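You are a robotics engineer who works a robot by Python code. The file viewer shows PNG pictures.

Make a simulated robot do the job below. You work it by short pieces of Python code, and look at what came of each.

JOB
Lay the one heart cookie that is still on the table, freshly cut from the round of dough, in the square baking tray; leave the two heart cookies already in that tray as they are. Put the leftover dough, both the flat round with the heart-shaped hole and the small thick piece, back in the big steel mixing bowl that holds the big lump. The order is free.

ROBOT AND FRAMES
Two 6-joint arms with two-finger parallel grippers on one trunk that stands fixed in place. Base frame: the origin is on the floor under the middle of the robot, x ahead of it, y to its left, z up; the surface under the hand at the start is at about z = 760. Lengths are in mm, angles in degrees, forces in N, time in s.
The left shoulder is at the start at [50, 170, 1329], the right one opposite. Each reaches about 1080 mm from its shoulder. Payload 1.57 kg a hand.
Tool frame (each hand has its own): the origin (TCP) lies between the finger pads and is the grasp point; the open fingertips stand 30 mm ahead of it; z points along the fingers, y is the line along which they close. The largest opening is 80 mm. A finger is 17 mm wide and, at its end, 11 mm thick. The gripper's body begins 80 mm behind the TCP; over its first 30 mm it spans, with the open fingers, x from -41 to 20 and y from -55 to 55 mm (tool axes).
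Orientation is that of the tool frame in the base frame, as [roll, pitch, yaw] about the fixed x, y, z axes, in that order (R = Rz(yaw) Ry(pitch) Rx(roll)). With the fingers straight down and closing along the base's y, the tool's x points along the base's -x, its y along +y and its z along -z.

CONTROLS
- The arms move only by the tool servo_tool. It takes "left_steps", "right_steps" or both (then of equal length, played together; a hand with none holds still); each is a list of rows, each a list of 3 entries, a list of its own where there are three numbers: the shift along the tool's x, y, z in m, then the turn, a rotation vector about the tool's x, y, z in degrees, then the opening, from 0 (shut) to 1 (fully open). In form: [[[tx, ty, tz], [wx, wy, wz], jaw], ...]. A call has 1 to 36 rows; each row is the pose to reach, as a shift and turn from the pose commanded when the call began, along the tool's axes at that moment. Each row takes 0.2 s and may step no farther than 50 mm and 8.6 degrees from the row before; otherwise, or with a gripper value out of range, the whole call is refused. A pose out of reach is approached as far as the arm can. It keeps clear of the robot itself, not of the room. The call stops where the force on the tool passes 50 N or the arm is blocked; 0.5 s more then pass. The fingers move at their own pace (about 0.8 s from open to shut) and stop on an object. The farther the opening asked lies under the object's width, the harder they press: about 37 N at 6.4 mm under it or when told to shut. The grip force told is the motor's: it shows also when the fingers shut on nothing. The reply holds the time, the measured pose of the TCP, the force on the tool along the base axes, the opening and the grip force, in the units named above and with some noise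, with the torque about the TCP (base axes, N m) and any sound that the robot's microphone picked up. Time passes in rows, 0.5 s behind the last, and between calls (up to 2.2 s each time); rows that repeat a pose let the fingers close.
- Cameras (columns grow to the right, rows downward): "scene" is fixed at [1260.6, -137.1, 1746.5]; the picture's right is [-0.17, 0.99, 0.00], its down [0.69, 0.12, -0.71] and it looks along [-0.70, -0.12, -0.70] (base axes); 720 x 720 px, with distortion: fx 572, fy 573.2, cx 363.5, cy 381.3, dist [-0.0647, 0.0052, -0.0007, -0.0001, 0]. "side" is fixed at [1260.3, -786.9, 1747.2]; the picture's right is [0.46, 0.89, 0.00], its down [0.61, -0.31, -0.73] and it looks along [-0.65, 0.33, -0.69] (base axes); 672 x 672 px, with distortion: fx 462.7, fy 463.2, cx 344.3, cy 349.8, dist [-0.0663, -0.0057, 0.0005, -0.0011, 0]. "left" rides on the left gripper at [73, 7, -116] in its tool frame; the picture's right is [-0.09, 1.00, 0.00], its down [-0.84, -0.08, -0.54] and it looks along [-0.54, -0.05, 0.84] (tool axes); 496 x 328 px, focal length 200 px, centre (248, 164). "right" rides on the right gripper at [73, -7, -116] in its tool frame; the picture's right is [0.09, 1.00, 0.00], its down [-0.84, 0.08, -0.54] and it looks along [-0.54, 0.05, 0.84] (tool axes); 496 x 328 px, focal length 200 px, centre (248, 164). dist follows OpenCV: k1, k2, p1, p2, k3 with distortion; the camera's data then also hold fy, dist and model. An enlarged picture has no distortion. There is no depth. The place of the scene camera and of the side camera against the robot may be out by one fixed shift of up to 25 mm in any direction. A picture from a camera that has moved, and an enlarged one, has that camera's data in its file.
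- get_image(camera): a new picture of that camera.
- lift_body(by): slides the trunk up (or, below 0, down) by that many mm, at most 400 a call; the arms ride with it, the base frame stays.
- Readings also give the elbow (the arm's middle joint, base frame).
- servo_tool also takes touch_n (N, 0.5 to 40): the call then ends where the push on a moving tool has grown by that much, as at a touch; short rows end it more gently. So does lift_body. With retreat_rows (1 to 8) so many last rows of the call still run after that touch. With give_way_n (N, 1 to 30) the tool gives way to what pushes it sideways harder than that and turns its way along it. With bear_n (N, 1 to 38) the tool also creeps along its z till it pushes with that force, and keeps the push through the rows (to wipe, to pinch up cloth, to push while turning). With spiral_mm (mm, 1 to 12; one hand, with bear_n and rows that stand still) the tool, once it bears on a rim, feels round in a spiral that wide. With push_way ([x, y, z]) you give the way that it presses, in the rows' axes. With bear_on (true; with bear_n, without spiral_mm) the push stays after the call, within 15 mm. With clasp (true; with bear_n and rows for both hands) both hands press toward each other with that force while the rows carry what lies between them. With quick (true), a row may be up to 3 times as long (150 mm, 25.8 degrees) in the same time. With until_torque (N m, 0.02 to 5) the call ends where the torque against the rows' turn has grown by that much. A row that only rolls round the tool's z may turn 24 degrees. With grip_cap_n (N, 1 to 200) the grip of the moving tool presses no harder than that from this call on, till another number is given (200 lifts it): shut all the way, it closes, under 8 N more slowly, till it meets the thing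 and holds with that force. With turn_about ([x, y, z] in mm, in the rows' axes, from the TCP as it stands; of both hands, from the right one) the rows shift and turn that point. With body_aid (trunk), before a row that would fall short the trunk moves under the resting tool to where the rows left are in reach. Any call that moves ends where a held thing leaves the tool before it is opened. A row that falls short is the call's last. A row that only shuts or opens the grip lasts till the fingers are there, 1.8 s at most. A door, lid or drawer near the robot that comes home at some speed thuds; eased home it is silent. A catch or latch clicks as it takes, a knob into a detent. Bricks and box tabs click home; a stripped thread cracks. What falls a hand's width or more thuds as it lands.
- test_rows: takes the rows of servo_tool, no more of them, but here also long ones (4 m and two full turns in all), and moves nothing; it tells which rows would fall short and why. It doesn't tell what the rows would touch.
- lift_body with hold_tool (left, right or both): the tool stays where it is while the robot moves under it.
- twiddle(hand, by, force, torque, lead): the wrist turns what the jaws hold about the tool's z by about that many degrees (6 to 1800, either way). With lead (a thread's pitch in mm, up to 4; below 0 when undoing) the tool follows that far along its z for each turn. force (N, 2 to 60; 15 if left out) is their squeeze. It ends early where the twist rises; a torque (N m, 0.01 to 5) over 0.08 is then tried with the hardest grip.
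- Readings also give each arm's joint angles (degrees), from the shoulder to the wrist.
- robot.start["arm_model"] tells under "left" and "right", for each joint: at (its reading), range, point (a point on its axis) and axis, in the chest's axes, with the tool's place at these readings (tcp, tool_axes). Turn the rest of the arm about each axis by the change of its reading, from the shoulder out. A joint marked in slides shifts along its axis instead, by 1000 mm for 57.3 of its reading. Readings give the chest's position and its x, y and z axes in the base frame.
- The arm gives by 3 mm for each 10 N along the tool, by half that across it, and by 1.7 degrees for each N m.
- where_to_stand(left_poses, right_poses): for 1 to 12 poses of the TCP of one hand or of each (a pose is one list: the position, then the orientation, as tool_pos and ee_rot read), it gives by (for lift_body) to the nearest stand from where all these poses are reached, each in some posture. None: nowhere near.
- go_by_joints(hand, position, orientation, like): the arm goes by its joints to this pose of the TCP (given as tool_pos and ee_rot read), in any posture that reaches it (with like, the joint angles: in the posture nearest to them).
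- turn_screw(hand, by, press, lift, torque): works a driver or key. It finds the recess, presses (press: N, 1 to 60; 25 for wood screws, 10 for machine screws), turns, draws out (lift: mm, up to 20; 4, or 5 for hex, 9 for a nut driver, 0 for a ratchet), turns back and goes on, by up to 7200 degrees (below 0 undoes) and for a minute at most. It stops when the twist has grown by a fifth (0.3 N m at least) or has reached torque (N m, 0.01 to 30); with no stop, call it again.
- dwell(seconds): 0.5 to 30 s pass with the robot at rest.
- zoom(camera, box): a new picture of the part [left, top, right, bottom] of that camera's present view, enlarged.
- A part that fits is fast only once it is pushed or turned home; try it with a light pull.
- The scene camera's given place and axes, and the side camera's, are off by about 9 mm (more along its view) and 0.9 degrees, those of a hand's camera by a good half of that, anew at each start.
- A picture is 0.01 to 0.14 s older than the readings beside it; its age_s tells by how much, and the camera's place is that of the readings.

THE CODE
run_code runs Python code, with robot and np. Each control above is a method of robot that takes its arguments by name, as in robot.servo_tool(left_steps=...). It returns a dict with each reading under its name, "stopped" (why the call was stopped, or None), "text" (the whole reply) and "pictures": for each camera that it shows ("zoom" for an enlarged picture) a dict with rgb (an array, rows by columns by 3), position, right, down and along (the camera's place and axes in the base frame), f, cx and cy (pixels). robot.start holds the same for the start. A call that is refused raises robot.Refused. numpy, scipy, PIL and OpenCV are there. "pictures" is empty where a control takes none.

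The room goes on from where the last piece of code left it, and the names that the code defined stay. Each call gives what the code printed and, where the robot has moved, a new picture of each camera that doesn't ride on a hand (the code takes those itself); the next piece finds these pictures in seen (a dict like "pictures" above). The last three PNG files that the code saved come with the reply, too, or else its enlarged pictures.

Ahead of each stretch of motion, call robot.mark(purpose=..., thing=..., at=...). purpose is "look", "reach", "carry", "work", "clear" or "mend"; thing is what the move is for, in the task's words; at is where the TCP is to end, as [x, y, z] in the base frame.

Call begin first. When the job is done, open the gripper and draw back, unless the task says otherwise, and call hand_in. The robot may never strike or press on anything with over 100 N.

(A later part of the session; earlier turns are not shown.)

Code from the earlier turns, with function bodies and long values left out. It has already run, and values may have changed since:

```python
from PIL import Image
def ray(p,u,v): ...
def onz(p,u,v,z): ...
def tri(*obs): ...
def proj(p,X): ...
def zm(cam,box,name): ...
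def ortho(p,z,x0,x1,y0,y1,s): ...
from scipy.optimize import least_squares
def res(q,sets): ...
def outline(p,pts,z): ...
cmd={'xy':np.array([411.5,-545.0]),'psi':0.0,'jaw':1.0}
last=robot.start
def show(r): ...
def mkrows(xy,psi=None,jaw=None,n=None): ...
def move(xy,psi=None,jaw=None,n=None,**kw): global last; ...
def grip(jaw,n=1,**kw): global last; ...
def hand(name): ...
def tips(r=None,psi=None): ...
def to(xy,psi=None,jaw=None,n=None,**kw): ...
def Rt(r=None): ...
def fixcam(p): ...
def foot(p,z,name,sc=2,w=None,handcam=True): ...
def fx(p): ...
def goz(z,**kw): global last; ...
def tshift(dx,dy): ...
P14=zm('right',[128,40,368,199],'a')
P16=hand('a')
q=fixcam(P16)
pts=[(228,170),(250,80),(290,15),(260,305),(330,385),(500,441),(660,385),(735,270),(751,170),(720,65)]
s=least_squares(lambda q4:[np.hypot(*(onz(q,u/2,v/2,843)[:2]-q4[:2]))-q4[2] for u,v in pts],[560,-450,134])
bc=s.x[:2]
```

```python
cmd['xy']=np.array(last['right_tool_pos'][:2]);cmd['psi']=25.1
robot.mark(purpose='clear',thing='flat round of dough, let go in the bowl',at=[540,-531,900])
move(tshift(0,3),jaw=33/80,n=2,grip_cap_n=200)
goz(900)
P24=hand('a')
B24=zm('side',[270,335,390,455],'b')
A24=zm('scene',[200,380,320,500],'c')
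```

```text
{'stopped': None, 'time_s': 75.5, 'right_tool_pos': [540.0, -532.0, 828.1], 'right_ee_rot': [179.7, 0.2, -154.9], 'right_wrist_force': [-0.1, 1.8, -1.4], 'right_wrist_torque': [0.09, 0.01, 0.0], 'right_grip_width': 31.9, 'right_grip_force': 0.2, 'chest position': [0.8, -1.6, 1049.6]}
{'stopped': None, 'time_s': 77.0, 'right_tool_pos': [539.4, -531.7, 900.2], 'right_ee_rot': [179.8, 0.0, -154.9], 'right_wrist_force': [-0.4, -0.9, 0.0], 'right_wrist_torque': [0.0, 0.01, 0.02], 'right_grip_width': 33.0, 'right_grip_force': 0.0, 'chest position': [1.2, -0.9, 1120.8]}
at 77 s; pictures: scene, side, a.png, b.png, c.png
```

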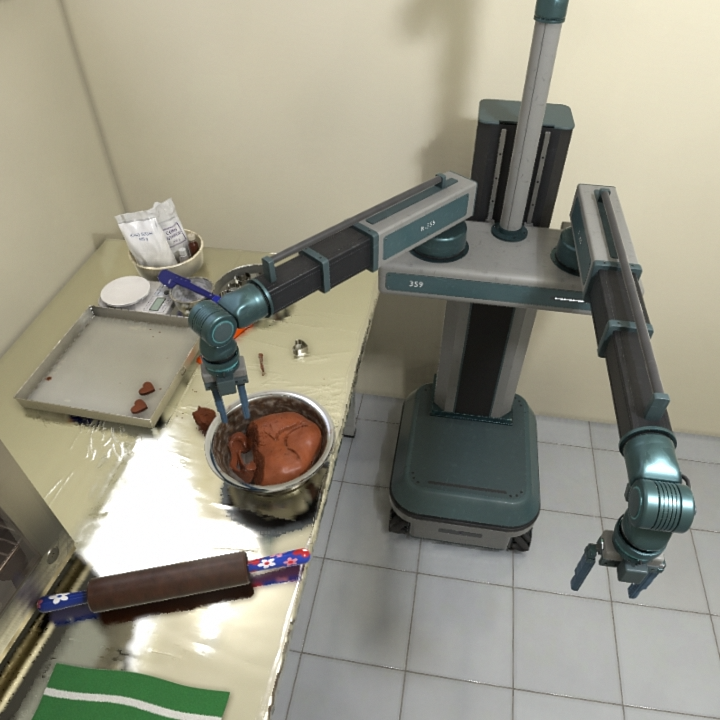

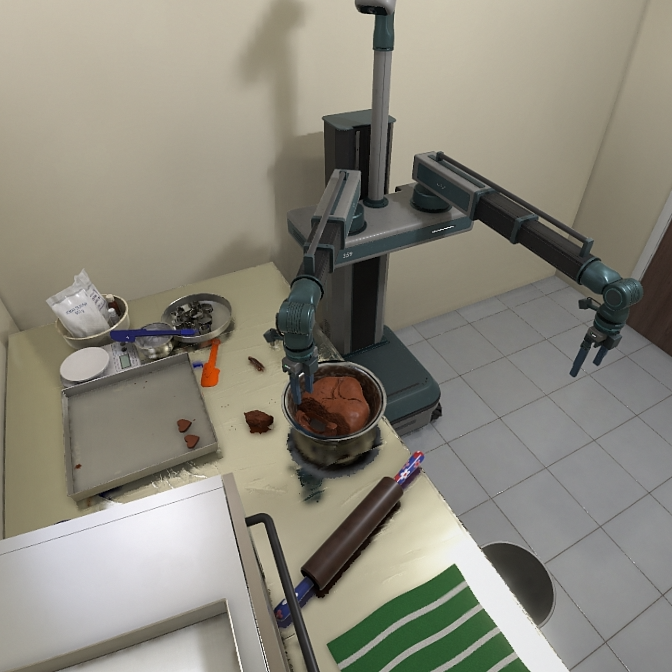

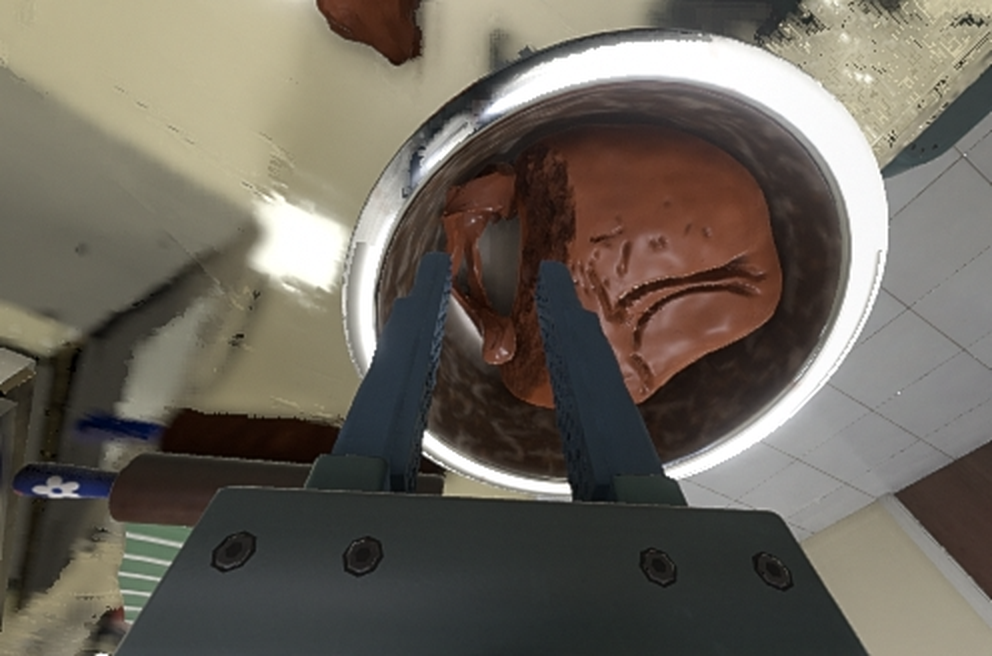

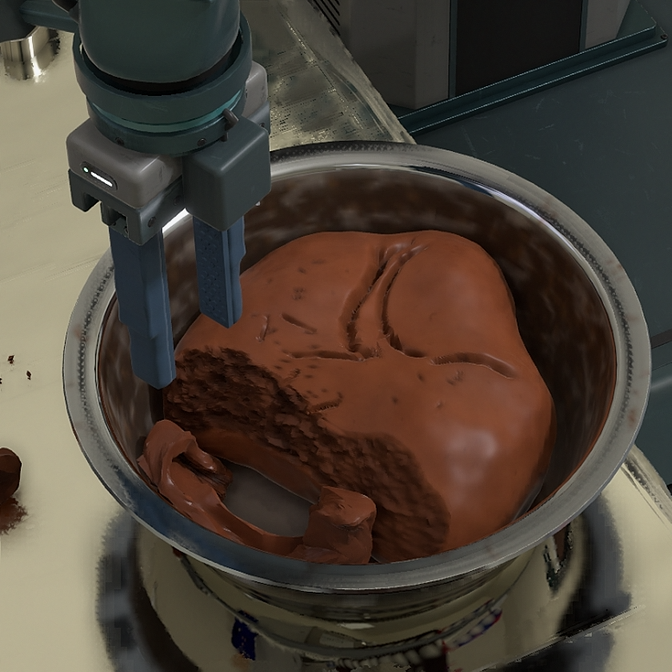

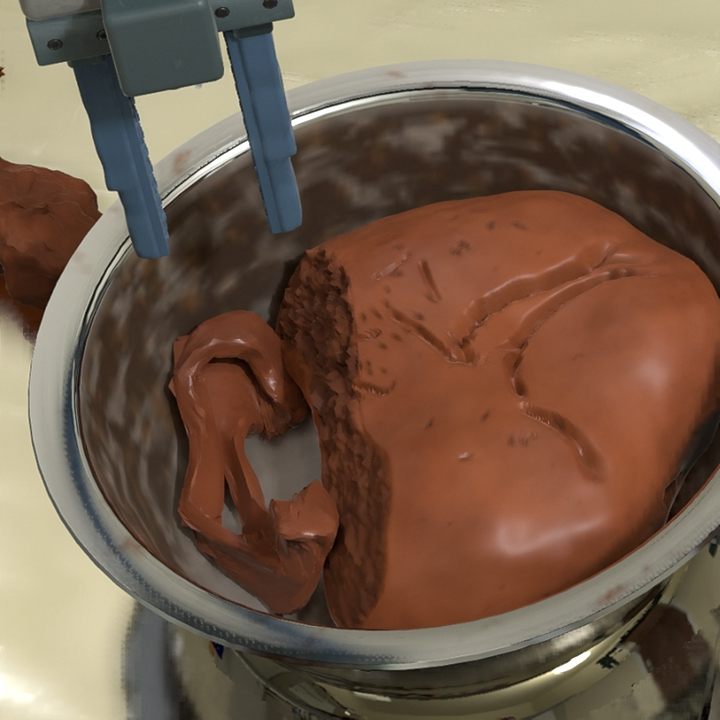

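```python
robot.mark(purpose='reach',thing='small thick piece of dough',at=[471,-642,792])
move([471,-642],50,0.9)
goz(835)
P25=zm('right',[178,75,318,168],'a');foot(P25,778,'a')
B25=zm('side',[225,375,295,445],'b')
```

```text
{'stopped': None, 'time_s': 78.5, 'right_tool_pos': [471.0, -642.0, 899.5], 'right_ee_rot': [179.8, 0.1, -130.1], 'right_wrist_force': [-0.6, -0.1, -0.3], 'right_wrist_torque': [-0.01, 0.03, -0.01], 'right_grip_width': 72.2, 'right_grip_force': 0.1, 'chest position': [1.0, -1.0, 1120.9]}
{'stopped': None, 'time_s': 79.8, 'right_tool_pos': [470.0, -642.3, 835.3], 'right_ee_rot': [179.9, 0.0, -130.1], 'right_wrist_force': [-1.0, -0.5, 0.4], 'right_wrist_torque': [-0.02, 0.0, 0.03], 'right_grip_width': 72.2, 'right_grip_force': 0.0, 'chest position': [0.6, -0.4, 1056.0]}
at 80 s; pictures: scene, side, a.png, b.png
```

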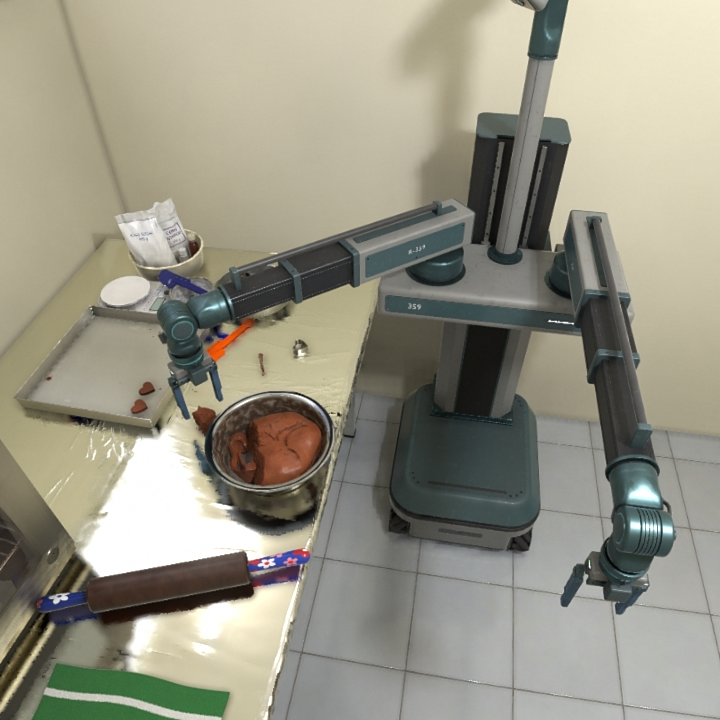

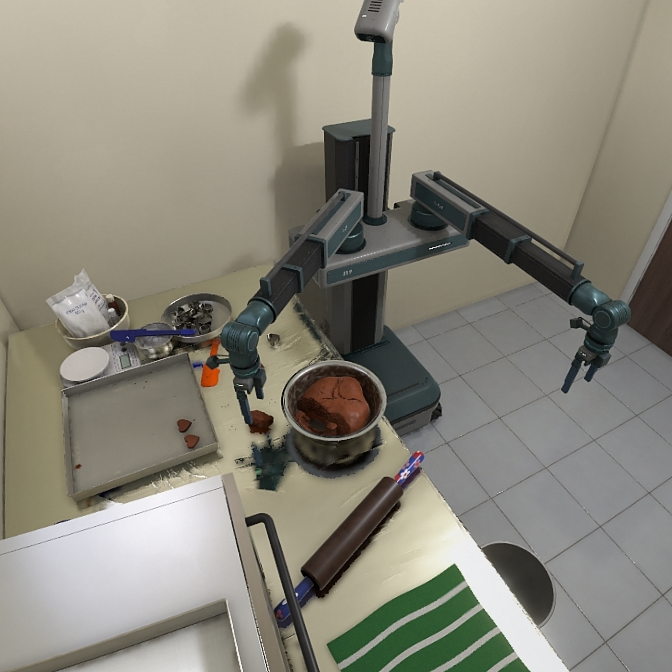

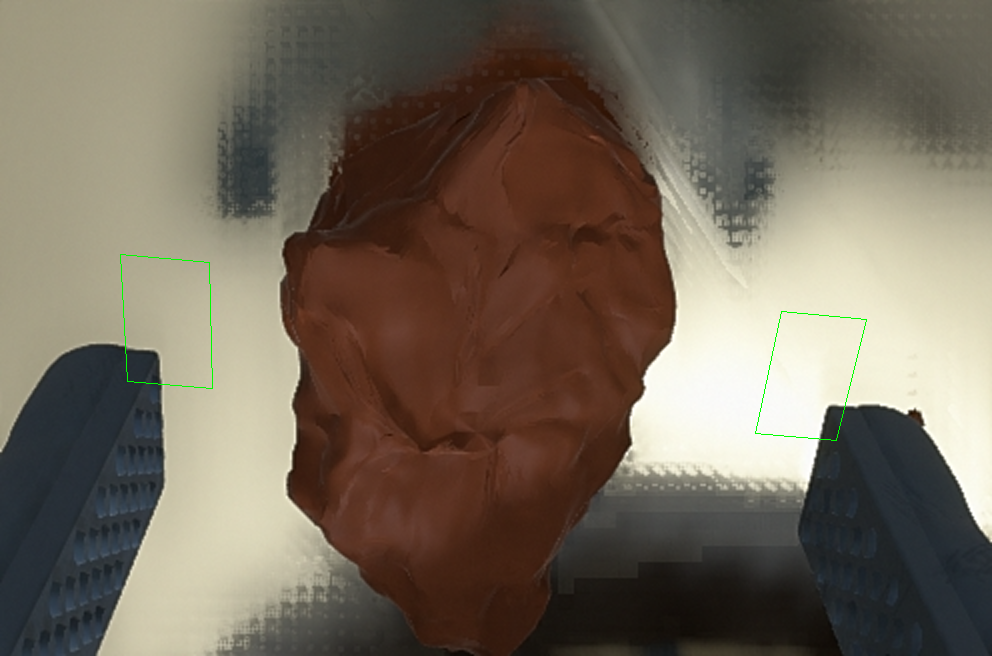

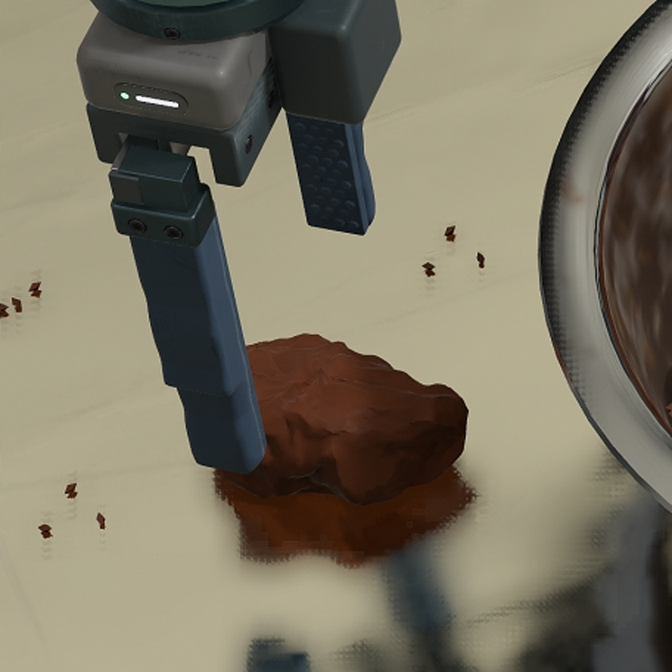

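```python
goz(792)
grip(34/80,n=1,grip_cap_n=10)
robot.mark(purpose='carry',thing='small thick piece of dough to the big steel mixing bowl',at=[578,-508,840])
goz(822,touch_n=10)
P26=zm('right',[178,85,318,178],'a')
B26=zm('side',[225,375,295,445],'b')
```

```text
{'stopped': None, 'time_s': 80.9, 'right_tool_pos': [469.7, -642.5, 791.4], 'right_ee_rot': [179.9, 0.0, -130.1], 'right_wrist_force': [-0.7, 0.2, -0.4], 'right_wrist_torque': [0.0, 0.03, -0.02], 'right_grip_width': 72.2, 'right_grip_force': 0.0, 'chest position': [1.1, -1.1, 1012.8]}
{'stopped': None, 'time_s': 84.1, 'right_tool_pos': [470.1, -642.8, 791.5], 'right_ee_rot': [179.9, 0.3, -130.3], 'right_wrist_force': [1.1, -0.6, 1.2], 'right_wrist_torque': [0.0, 0.02, 0.01], 'right_grip_width': 32.4, 'right_grip_force': 2.1, 'chest position': [1.1, -1.1, 1012.8]}
{'stopped': None, 'time_s': 86.4, 'right_tool_pos': [471.7, -642.6, 821.3], 'right_ee_rot': [179.9, 0.3, -130.3], 'right_wrist_force': [0.2, -0.4, -0.6], 'right_wrist_torque': [0.0, 0.02, 0.02], 'right_grip_width': 32.3, 'right_grip_force': 0.6, 'chest position': [2.2, -1.1, 1043.2]}
at 86 s; pictures: scene, side, a.png, b.png
```

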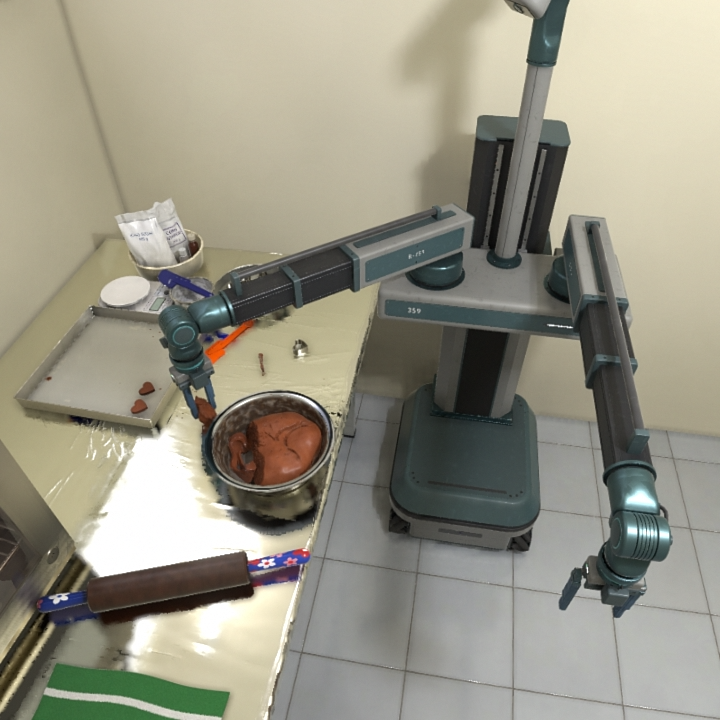

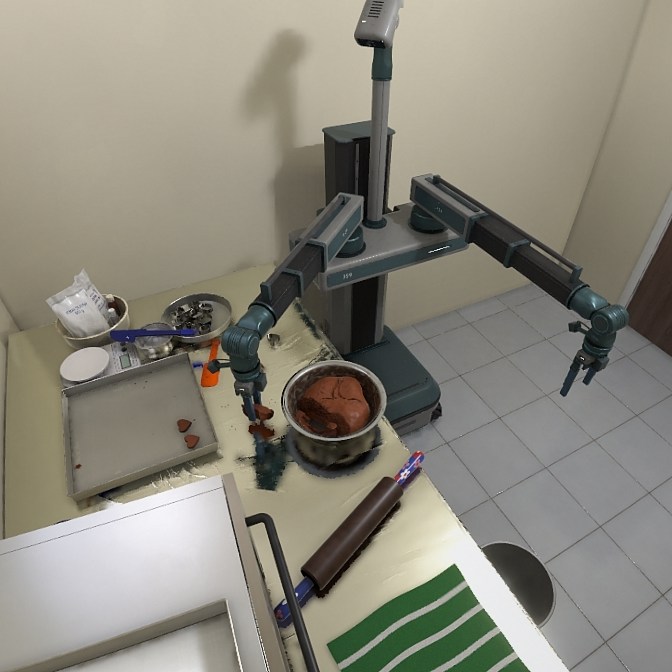

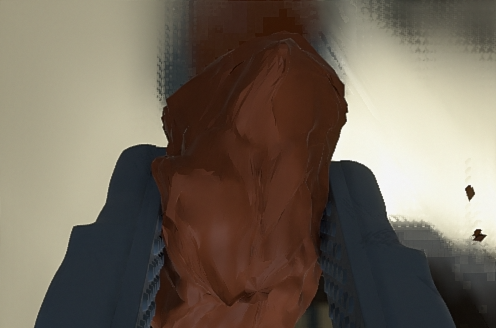

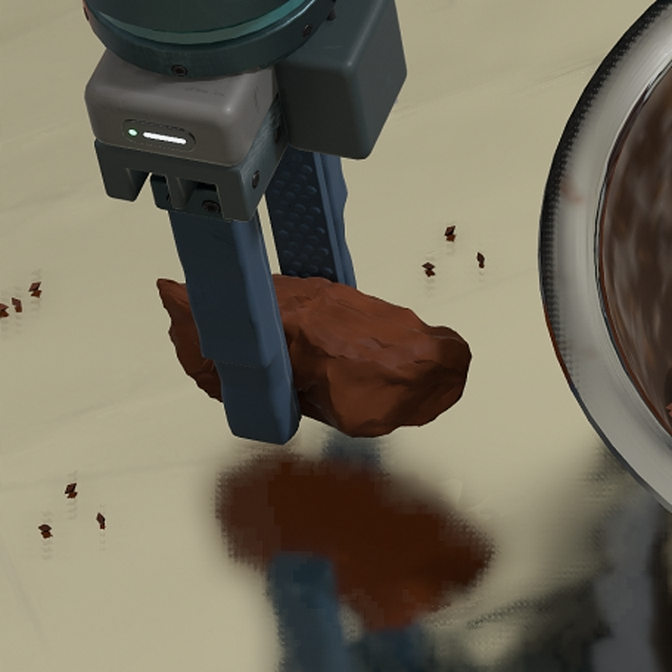

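```python
grip(29/80,n=1,grip_cap_n=200)
goz(897,touch_n=10)
if last['stopped'] is None:
    move([580,-519],25,n=11)
if last['stopped'] is None:
    goz(845,touch_n=2.5)
P27=hand('a')
B27=zm('side',[270,335,390,455],'b')
A27=zm('scene',[200,380,320,500],'c')
```

```text
{'stopped': None, 'time_s': 87.2, 'right_tool_pos': [471.2, -642.1, 821.3], 'right_ee_rot': [-179.9, -0.1, -130.2], 'right_wrist_force': [-0.4, 0.2, -0.5], 'right_wrist_torque': [-0.01, 0.0, -0.03], 'right_grip_width': 27.8, 'right_grip_force': 2.0, 'chest position': [2.2, -1.1, 1043.0]}
{'stopped': None, 'time_s': 92.4, 'right_tool_pos': [470.6, -642.4, 897.6], 'right_ee_rot': [-179.9, -0.1, -130.2], 'right_wrist_force': [1.0, -0.1, -0.2], 'right_wrist_torque': [0.0, -0.02, 0.01], 'right_grip_width': 27.5, 'right_grip_force': 1.0, 'chest position': [1.8, -0.6, 1117.8]}
{'stopped': None, 'time_s': 94.9, 'right_tool_pos': [579.7, -519.5, 897.3], 'right_ee_rot': [179.8, 0.2, -154.9], 'right_wrist_force': [-0.5, 0.0, -0.2], 'right_wrist_torque': [0.0, 0.01, 0.01], 'right_grip_width': 27.5, 'right_grip_force': 1.0, 'chest position': [2.0, -0.4, 1117.7]}
{'stopped': None, 'time_s': 98.6, 'right_tool_pos': [579.5, -520.3, 844.8], 'right_ee_rot': [179.8, 0.3, -154.9], 'right_wrist_force': [-0.1, -0.8, -0.5], 'right_wrist_torque': [0.0, 0.03, -0.02], 'right_grip_width': 27.5, 'right_grip_force': 1.3, 'chest position': [1.2, -1.3, 1065.5]}
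at 99 s; pictures: scene, side, a.png, b.png, c.png
```

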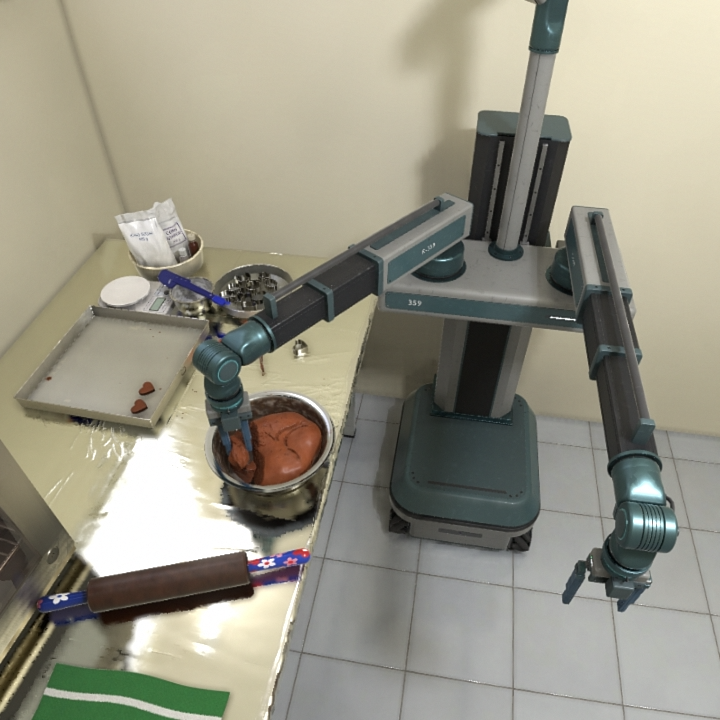

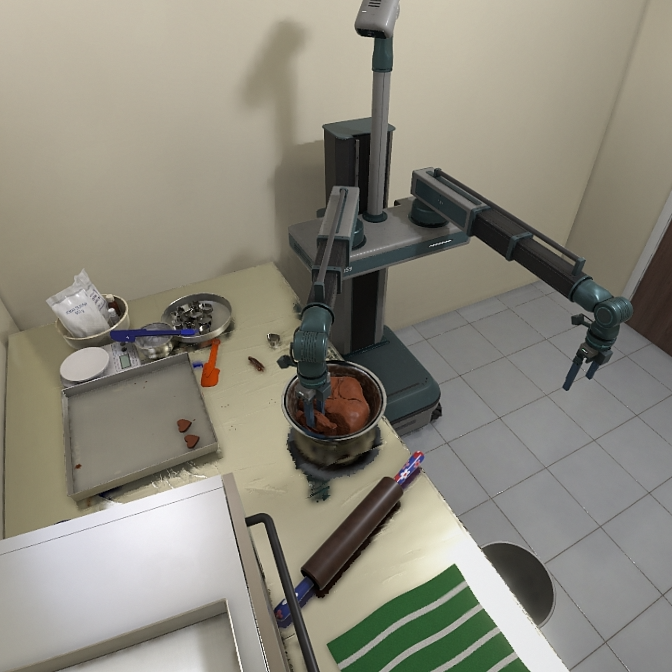

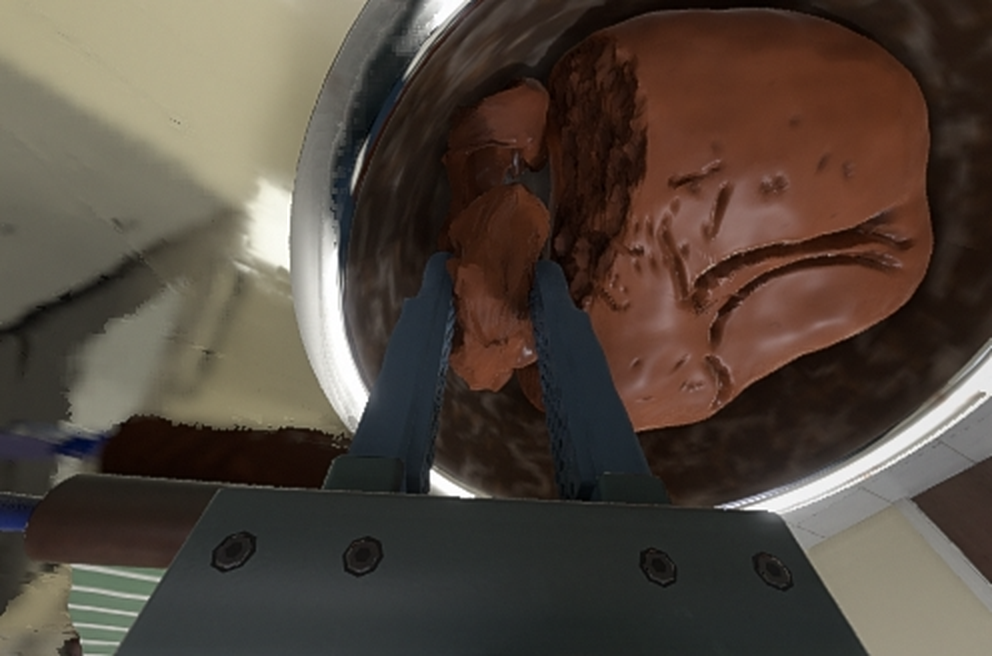

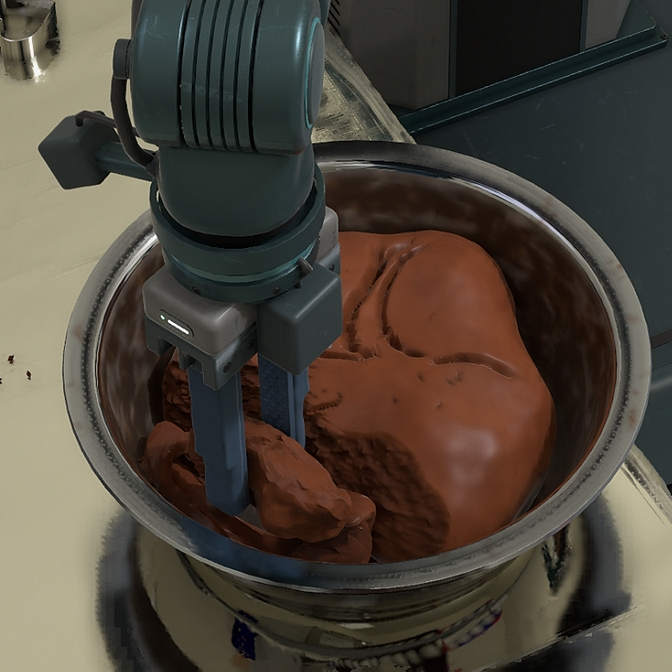

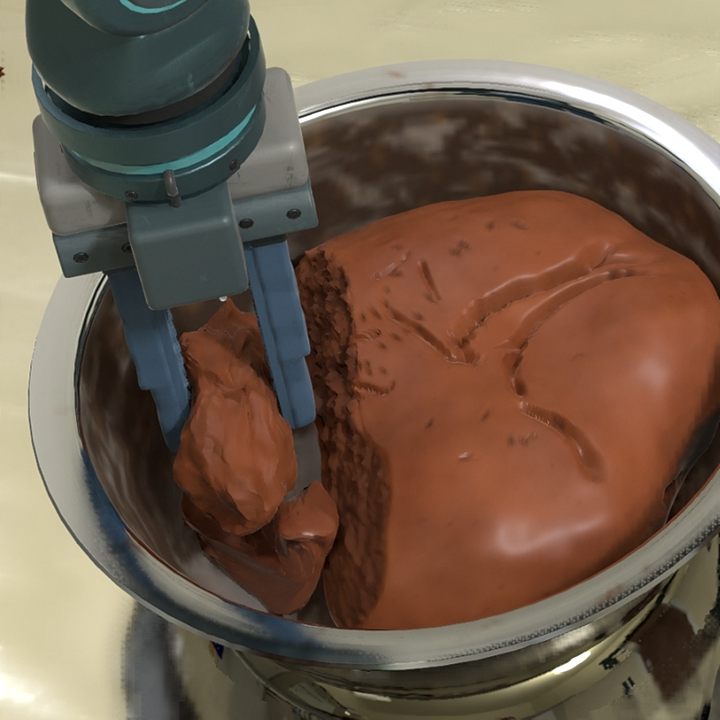

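```python
goz(834,touch_n=2.5)
if last['stopped']: cmd['xy']=np.array(last['right_tool_pos'][:2])
robot.mark(purpose='clear',thing='small thick piece of dough, let go in the bowl',at=[580,-519,895])
grip(44/80,n=1)
goz(895)
P28=hand('a')
B28=zm('side',[270,335,390,455],'b')
A28=zm('scene',[200,380,320,500],'c')
```

```text
{'stopped': None, 'time_s': 100.0, 'right_tool_pos': [580.1, -519.4, 835.7], 'right_ee_rot': [179.8, 0.3, -154.9], 'right_wrist_force': [0.1, -0.1, -1.1], 'right_wrist_torque': [-0.02, 0.03, -0.02], 'right_grip_width': 27.5, 'right_grip_force': 1.3, 'chest position': [0.9, -0.6, 1055.7]}
{'stopped': None, 'time_s': 100.8, 'right_tool_pos': [579.4, -519.1, 834.3], 'right_ee_rot': [179.8, 0.2, -154.9], 'right_wrist_force': [1.4, -1.2, 0.6], 'right_wrist_torque': [-0.01, -0.02, -0.01], 'right_grip_width': 44.4, 'right_grip_force': 0.2, 'chest position': [1.1, 0.6, 1055.0]}
{'stopped': None, 'time_s': 102.0, 'right_tool_pos': [579.9, -519.5, 895.0], 'right_ee_rot': [179.7, 0.2, -154.9], 'right_wrist_force': [0.2, -1.1, 0.2], 'right_wrist_torque': [0.01, 0.0, -0.04], 'right_grip_width': 44.3, 'right_grip_force': 0.1, 'chest position': [1.6, -0.5, 1115.3]}
at 102 s; pictures: scene, side, a.png, b.png, c.png
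```

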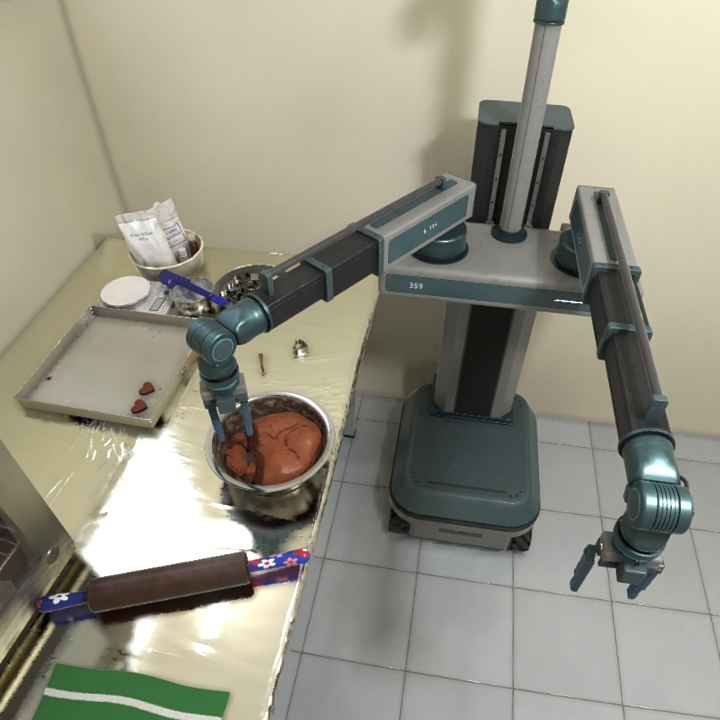

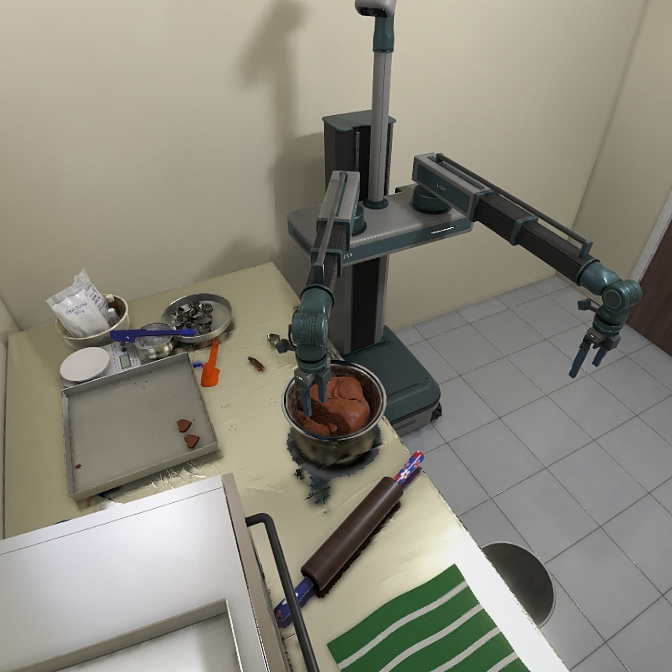

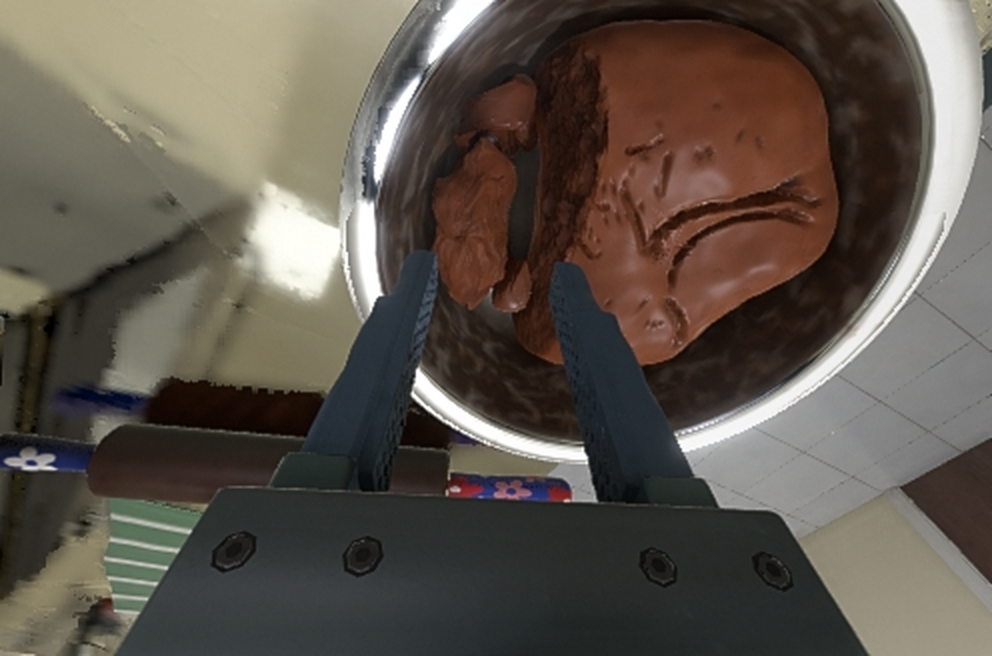

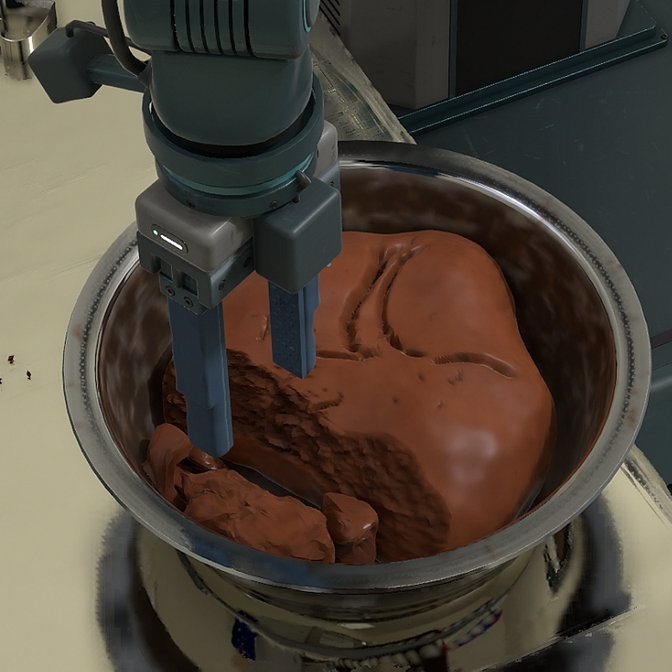

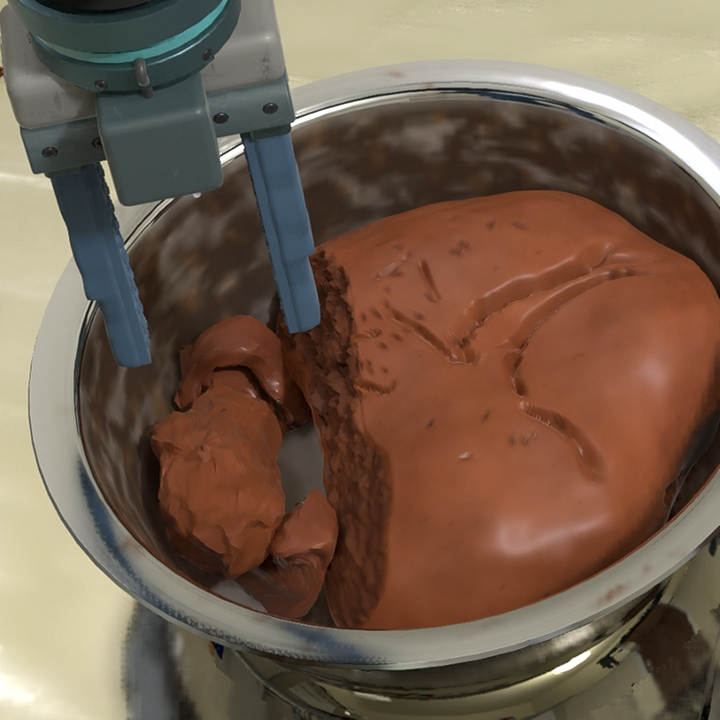

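```python
A29=zm('scene',[241,344,281,384],'a')
B29=zm('side',[237,343,277,383],'b')
import shutil,os
print(shutil.which('gcc'),os.cpu_count())
```

```text
None 2
at 102 s; pictures: a.png, b.png
```

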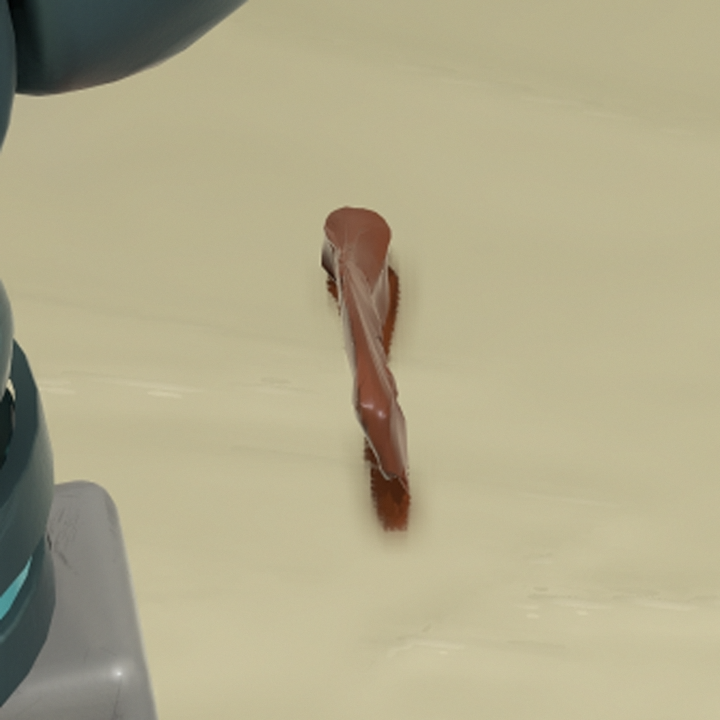

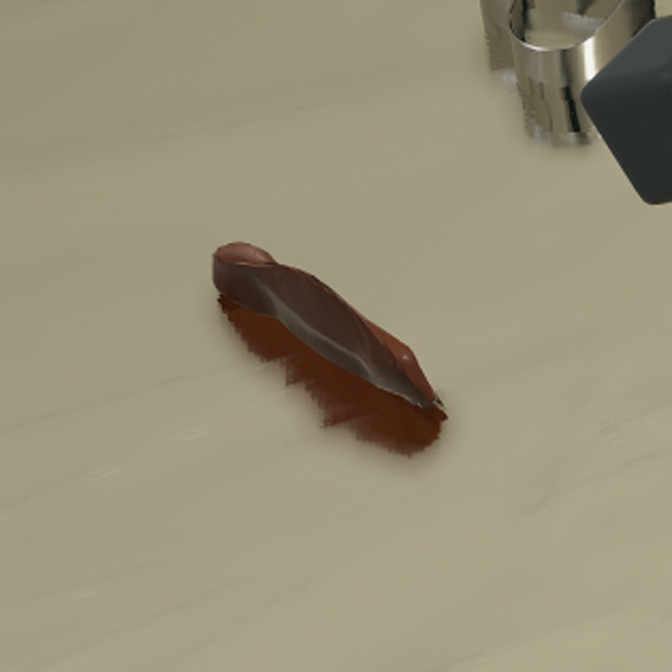

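```python
robot.mark(purpose='mend',thing='heart cookie: press it back toward its shape',at=[269.5,-572,791])
move([269.5,-572],-68,0.95)
goz(820)
P30=zm('right',[178,85,318,178],'a');foot(P30,763,'a')
```

```text
{'stopped': None, 'time_s': 106.0, 'right_tool_pos': [269.0, -573.7, 896.4], 'right_ee_rot': [179.9, -0.1, 112.1], 'right_wrist_force': [0.1, 0.2, -0.4], 'right_wrist_torque': [0.0, -0.01, 0.0], 'right_grip_width': 76.2, 'right_grip_force': 0.0, 'chest position': [0.0, -0.4, 1115.6]}
{'stopped': None, 'time_s': 107.5, 'right_tool_pos': [268.9, -572.1, 820.6], 'right_ee_rot': [179.9, -0.1, 112.2], 'right_wrist_force': [0.2, -0.3, -0.3], 'right_wrist_torque': [-0.01, 0.04, -0.02], 'right_grip_width': 76.2, 'right_grip_force': 0.0, 'chest position': [0.5, -0.6, 1043.0]}
at 107 s; pictures: scene, side, a.png
```

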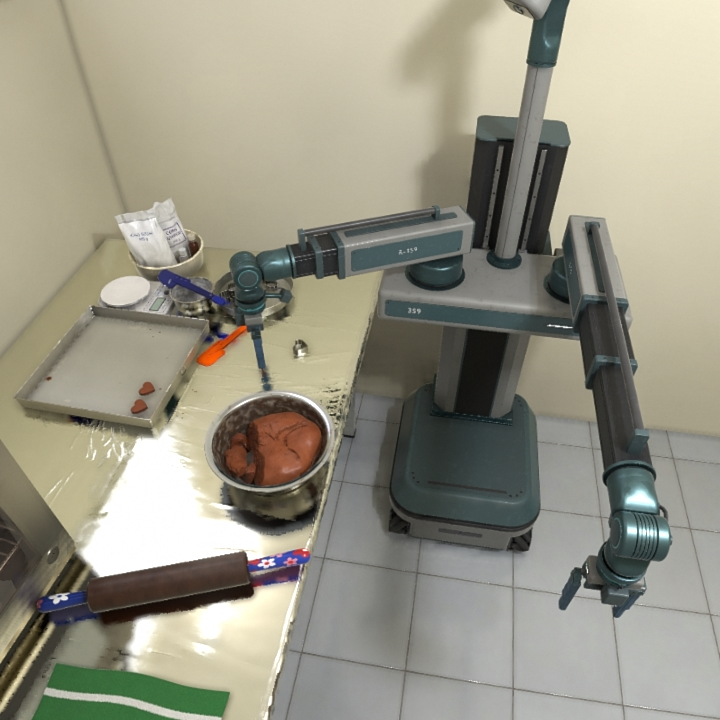

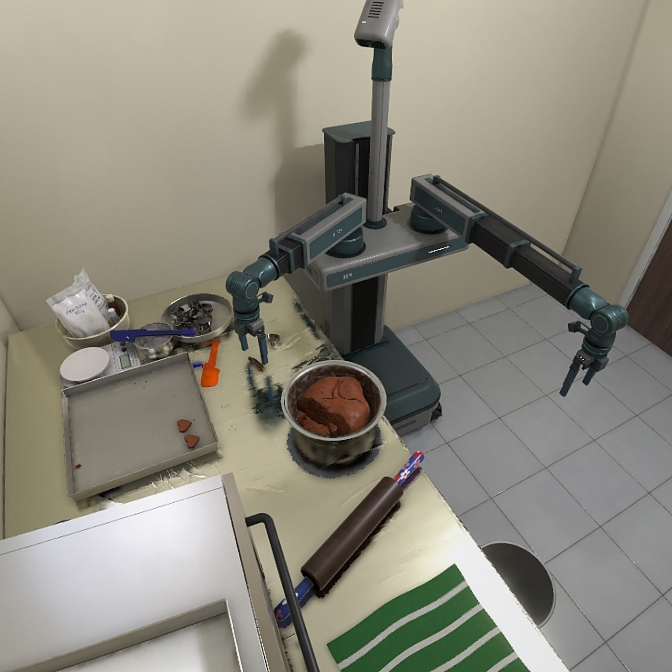

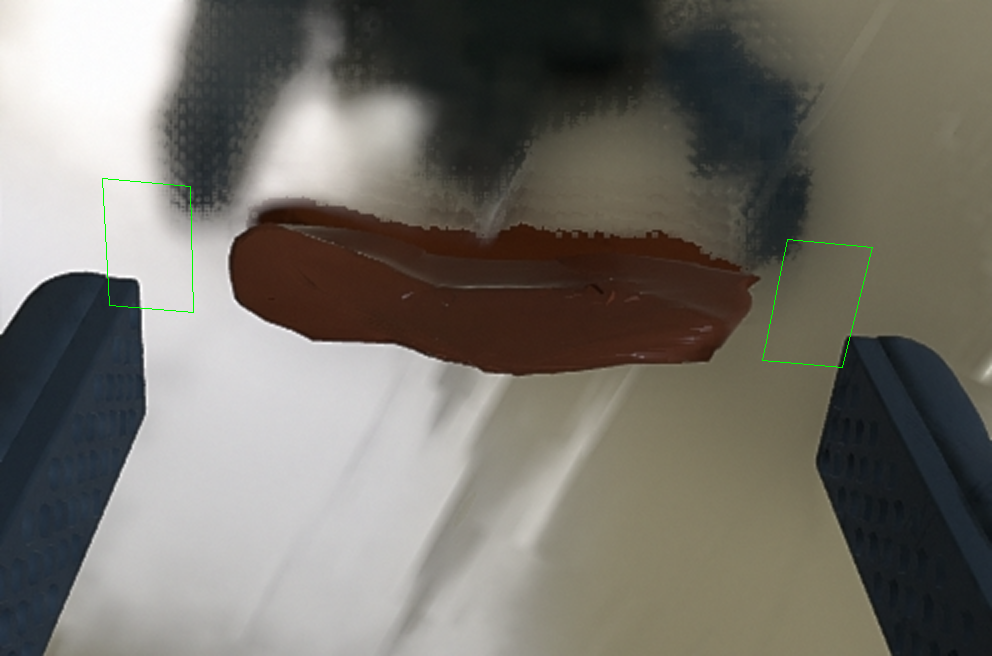

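```python
def look3():
    global PH,SA,SB
    PH=zm('right',[188,100,308,180],'a');Image.fromarray(PH['rgb']).resize((992,656),Image.LANCZOS).save('a.png')
    SA=zm('scene',[241,344,281,384],'tmp');SB=zm('side',[237,343,277,383],'tmp');os.remove('tmp.png')
    Image.fromarray(np.hstack([SA['rgb'][110:560,135:585],SB['rgb'][110:560,110:560]])).save('b.png')
goz(790.7)
grip(52/80,n=1,grip_cap_n=7)
look3()
```

```text
{'stopped': None, 'time_s': 108.5, 'right_tool_pos': [268.6, -572.0, 792.0], 'right_ee_rot': [179.9, -0.1, 112.2], 'right_wrist_force': [0.2, 0.1, 0.6], 'right_wrist_torque': [-0.01, -0.01, 0.0], 'right_grip_width': 76.2, 'right_grip_force': 0.0, 'chest position': [1.2, -0.6, 1011.5]}
{'stopped': None, 'time_s': 110.4, 'right_tool_pos': [268.4, -571.8, 792.0], 'right_ee_rot': [179.9, 0.0, 112.2], 'right_wrist_force': [0.2, 0.3, -0.3], 'right_wrist_torque': [0.03, 0.01, 0.0], 'right_grip_width': 51.9, 'right_grip_force': 0.7, 'chest position': [1.2, -0.6, 1011.5]}
at 110 s; pictures: scene, side, a.png, b.png
```

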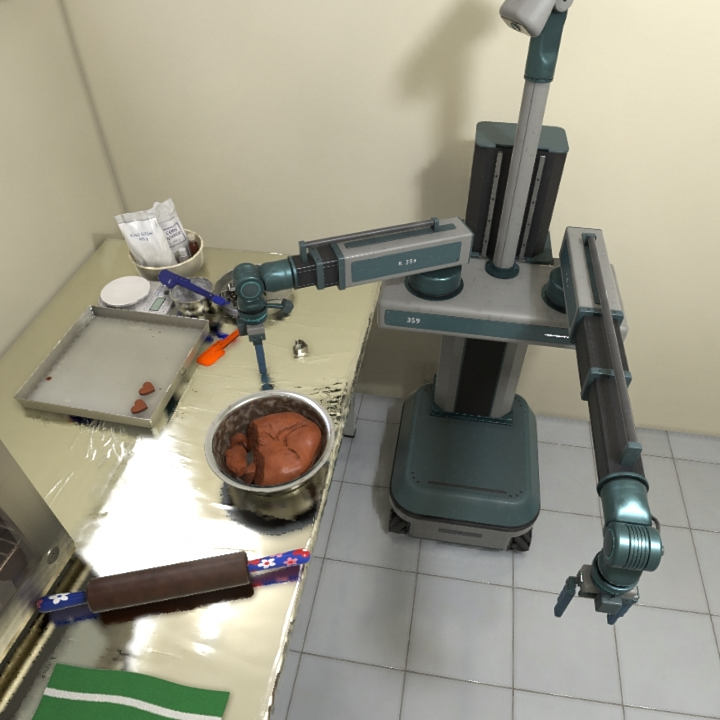

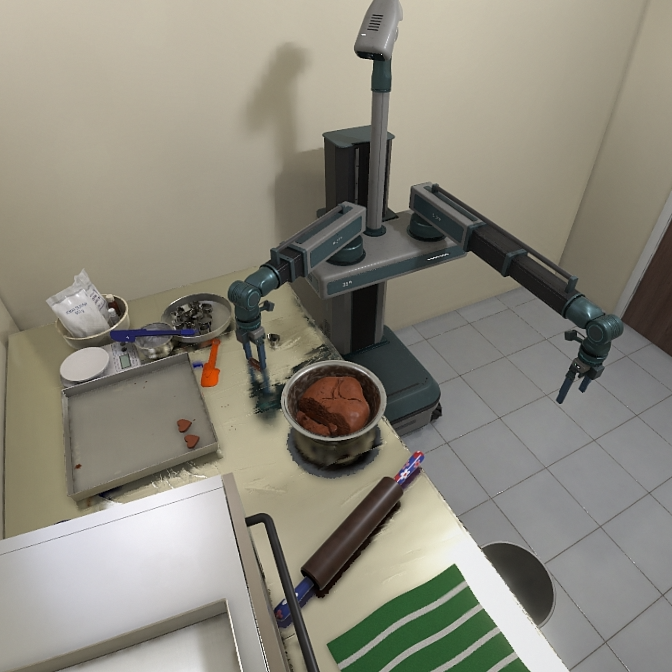

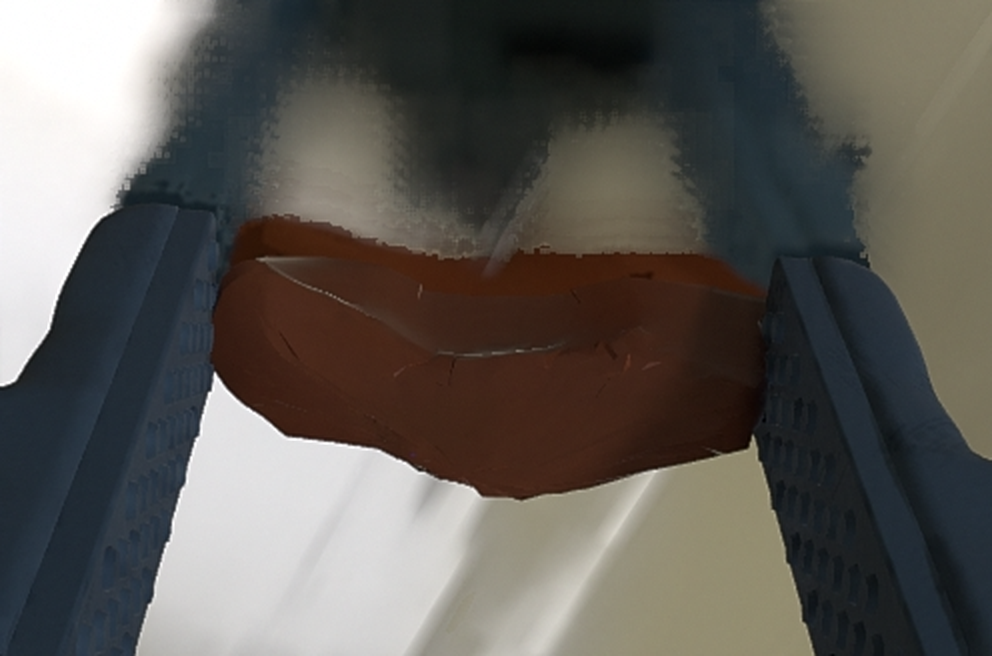

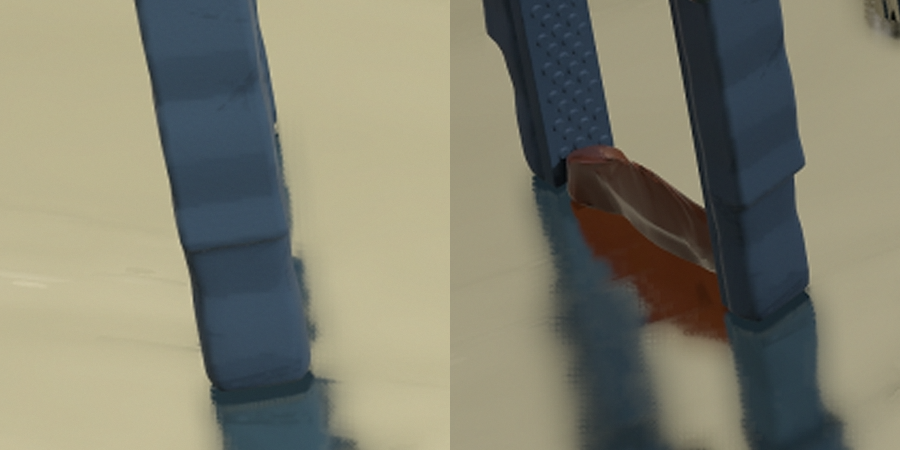

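```python
grip(42/80,n=1)
look3()
```

```text
{'stopped': None, 'time_s': 111.6, 'right_tool_pos': [269.1, -571.8, 792.0], 'right_ee_rot': [-180.0, -0.2, 112.2], 'right_wrist_force': [1.5, 0.5, -0.8], 'right_wrist_torque': [-0.03, 0.01, 0.01], 'right_grip_width': 39.9, 'right_grip_force': 0.3, 'chest position': [1.2, -0.6, 1011.5]}
at 112 s; pictures: scene, side, a.png, b.png
```

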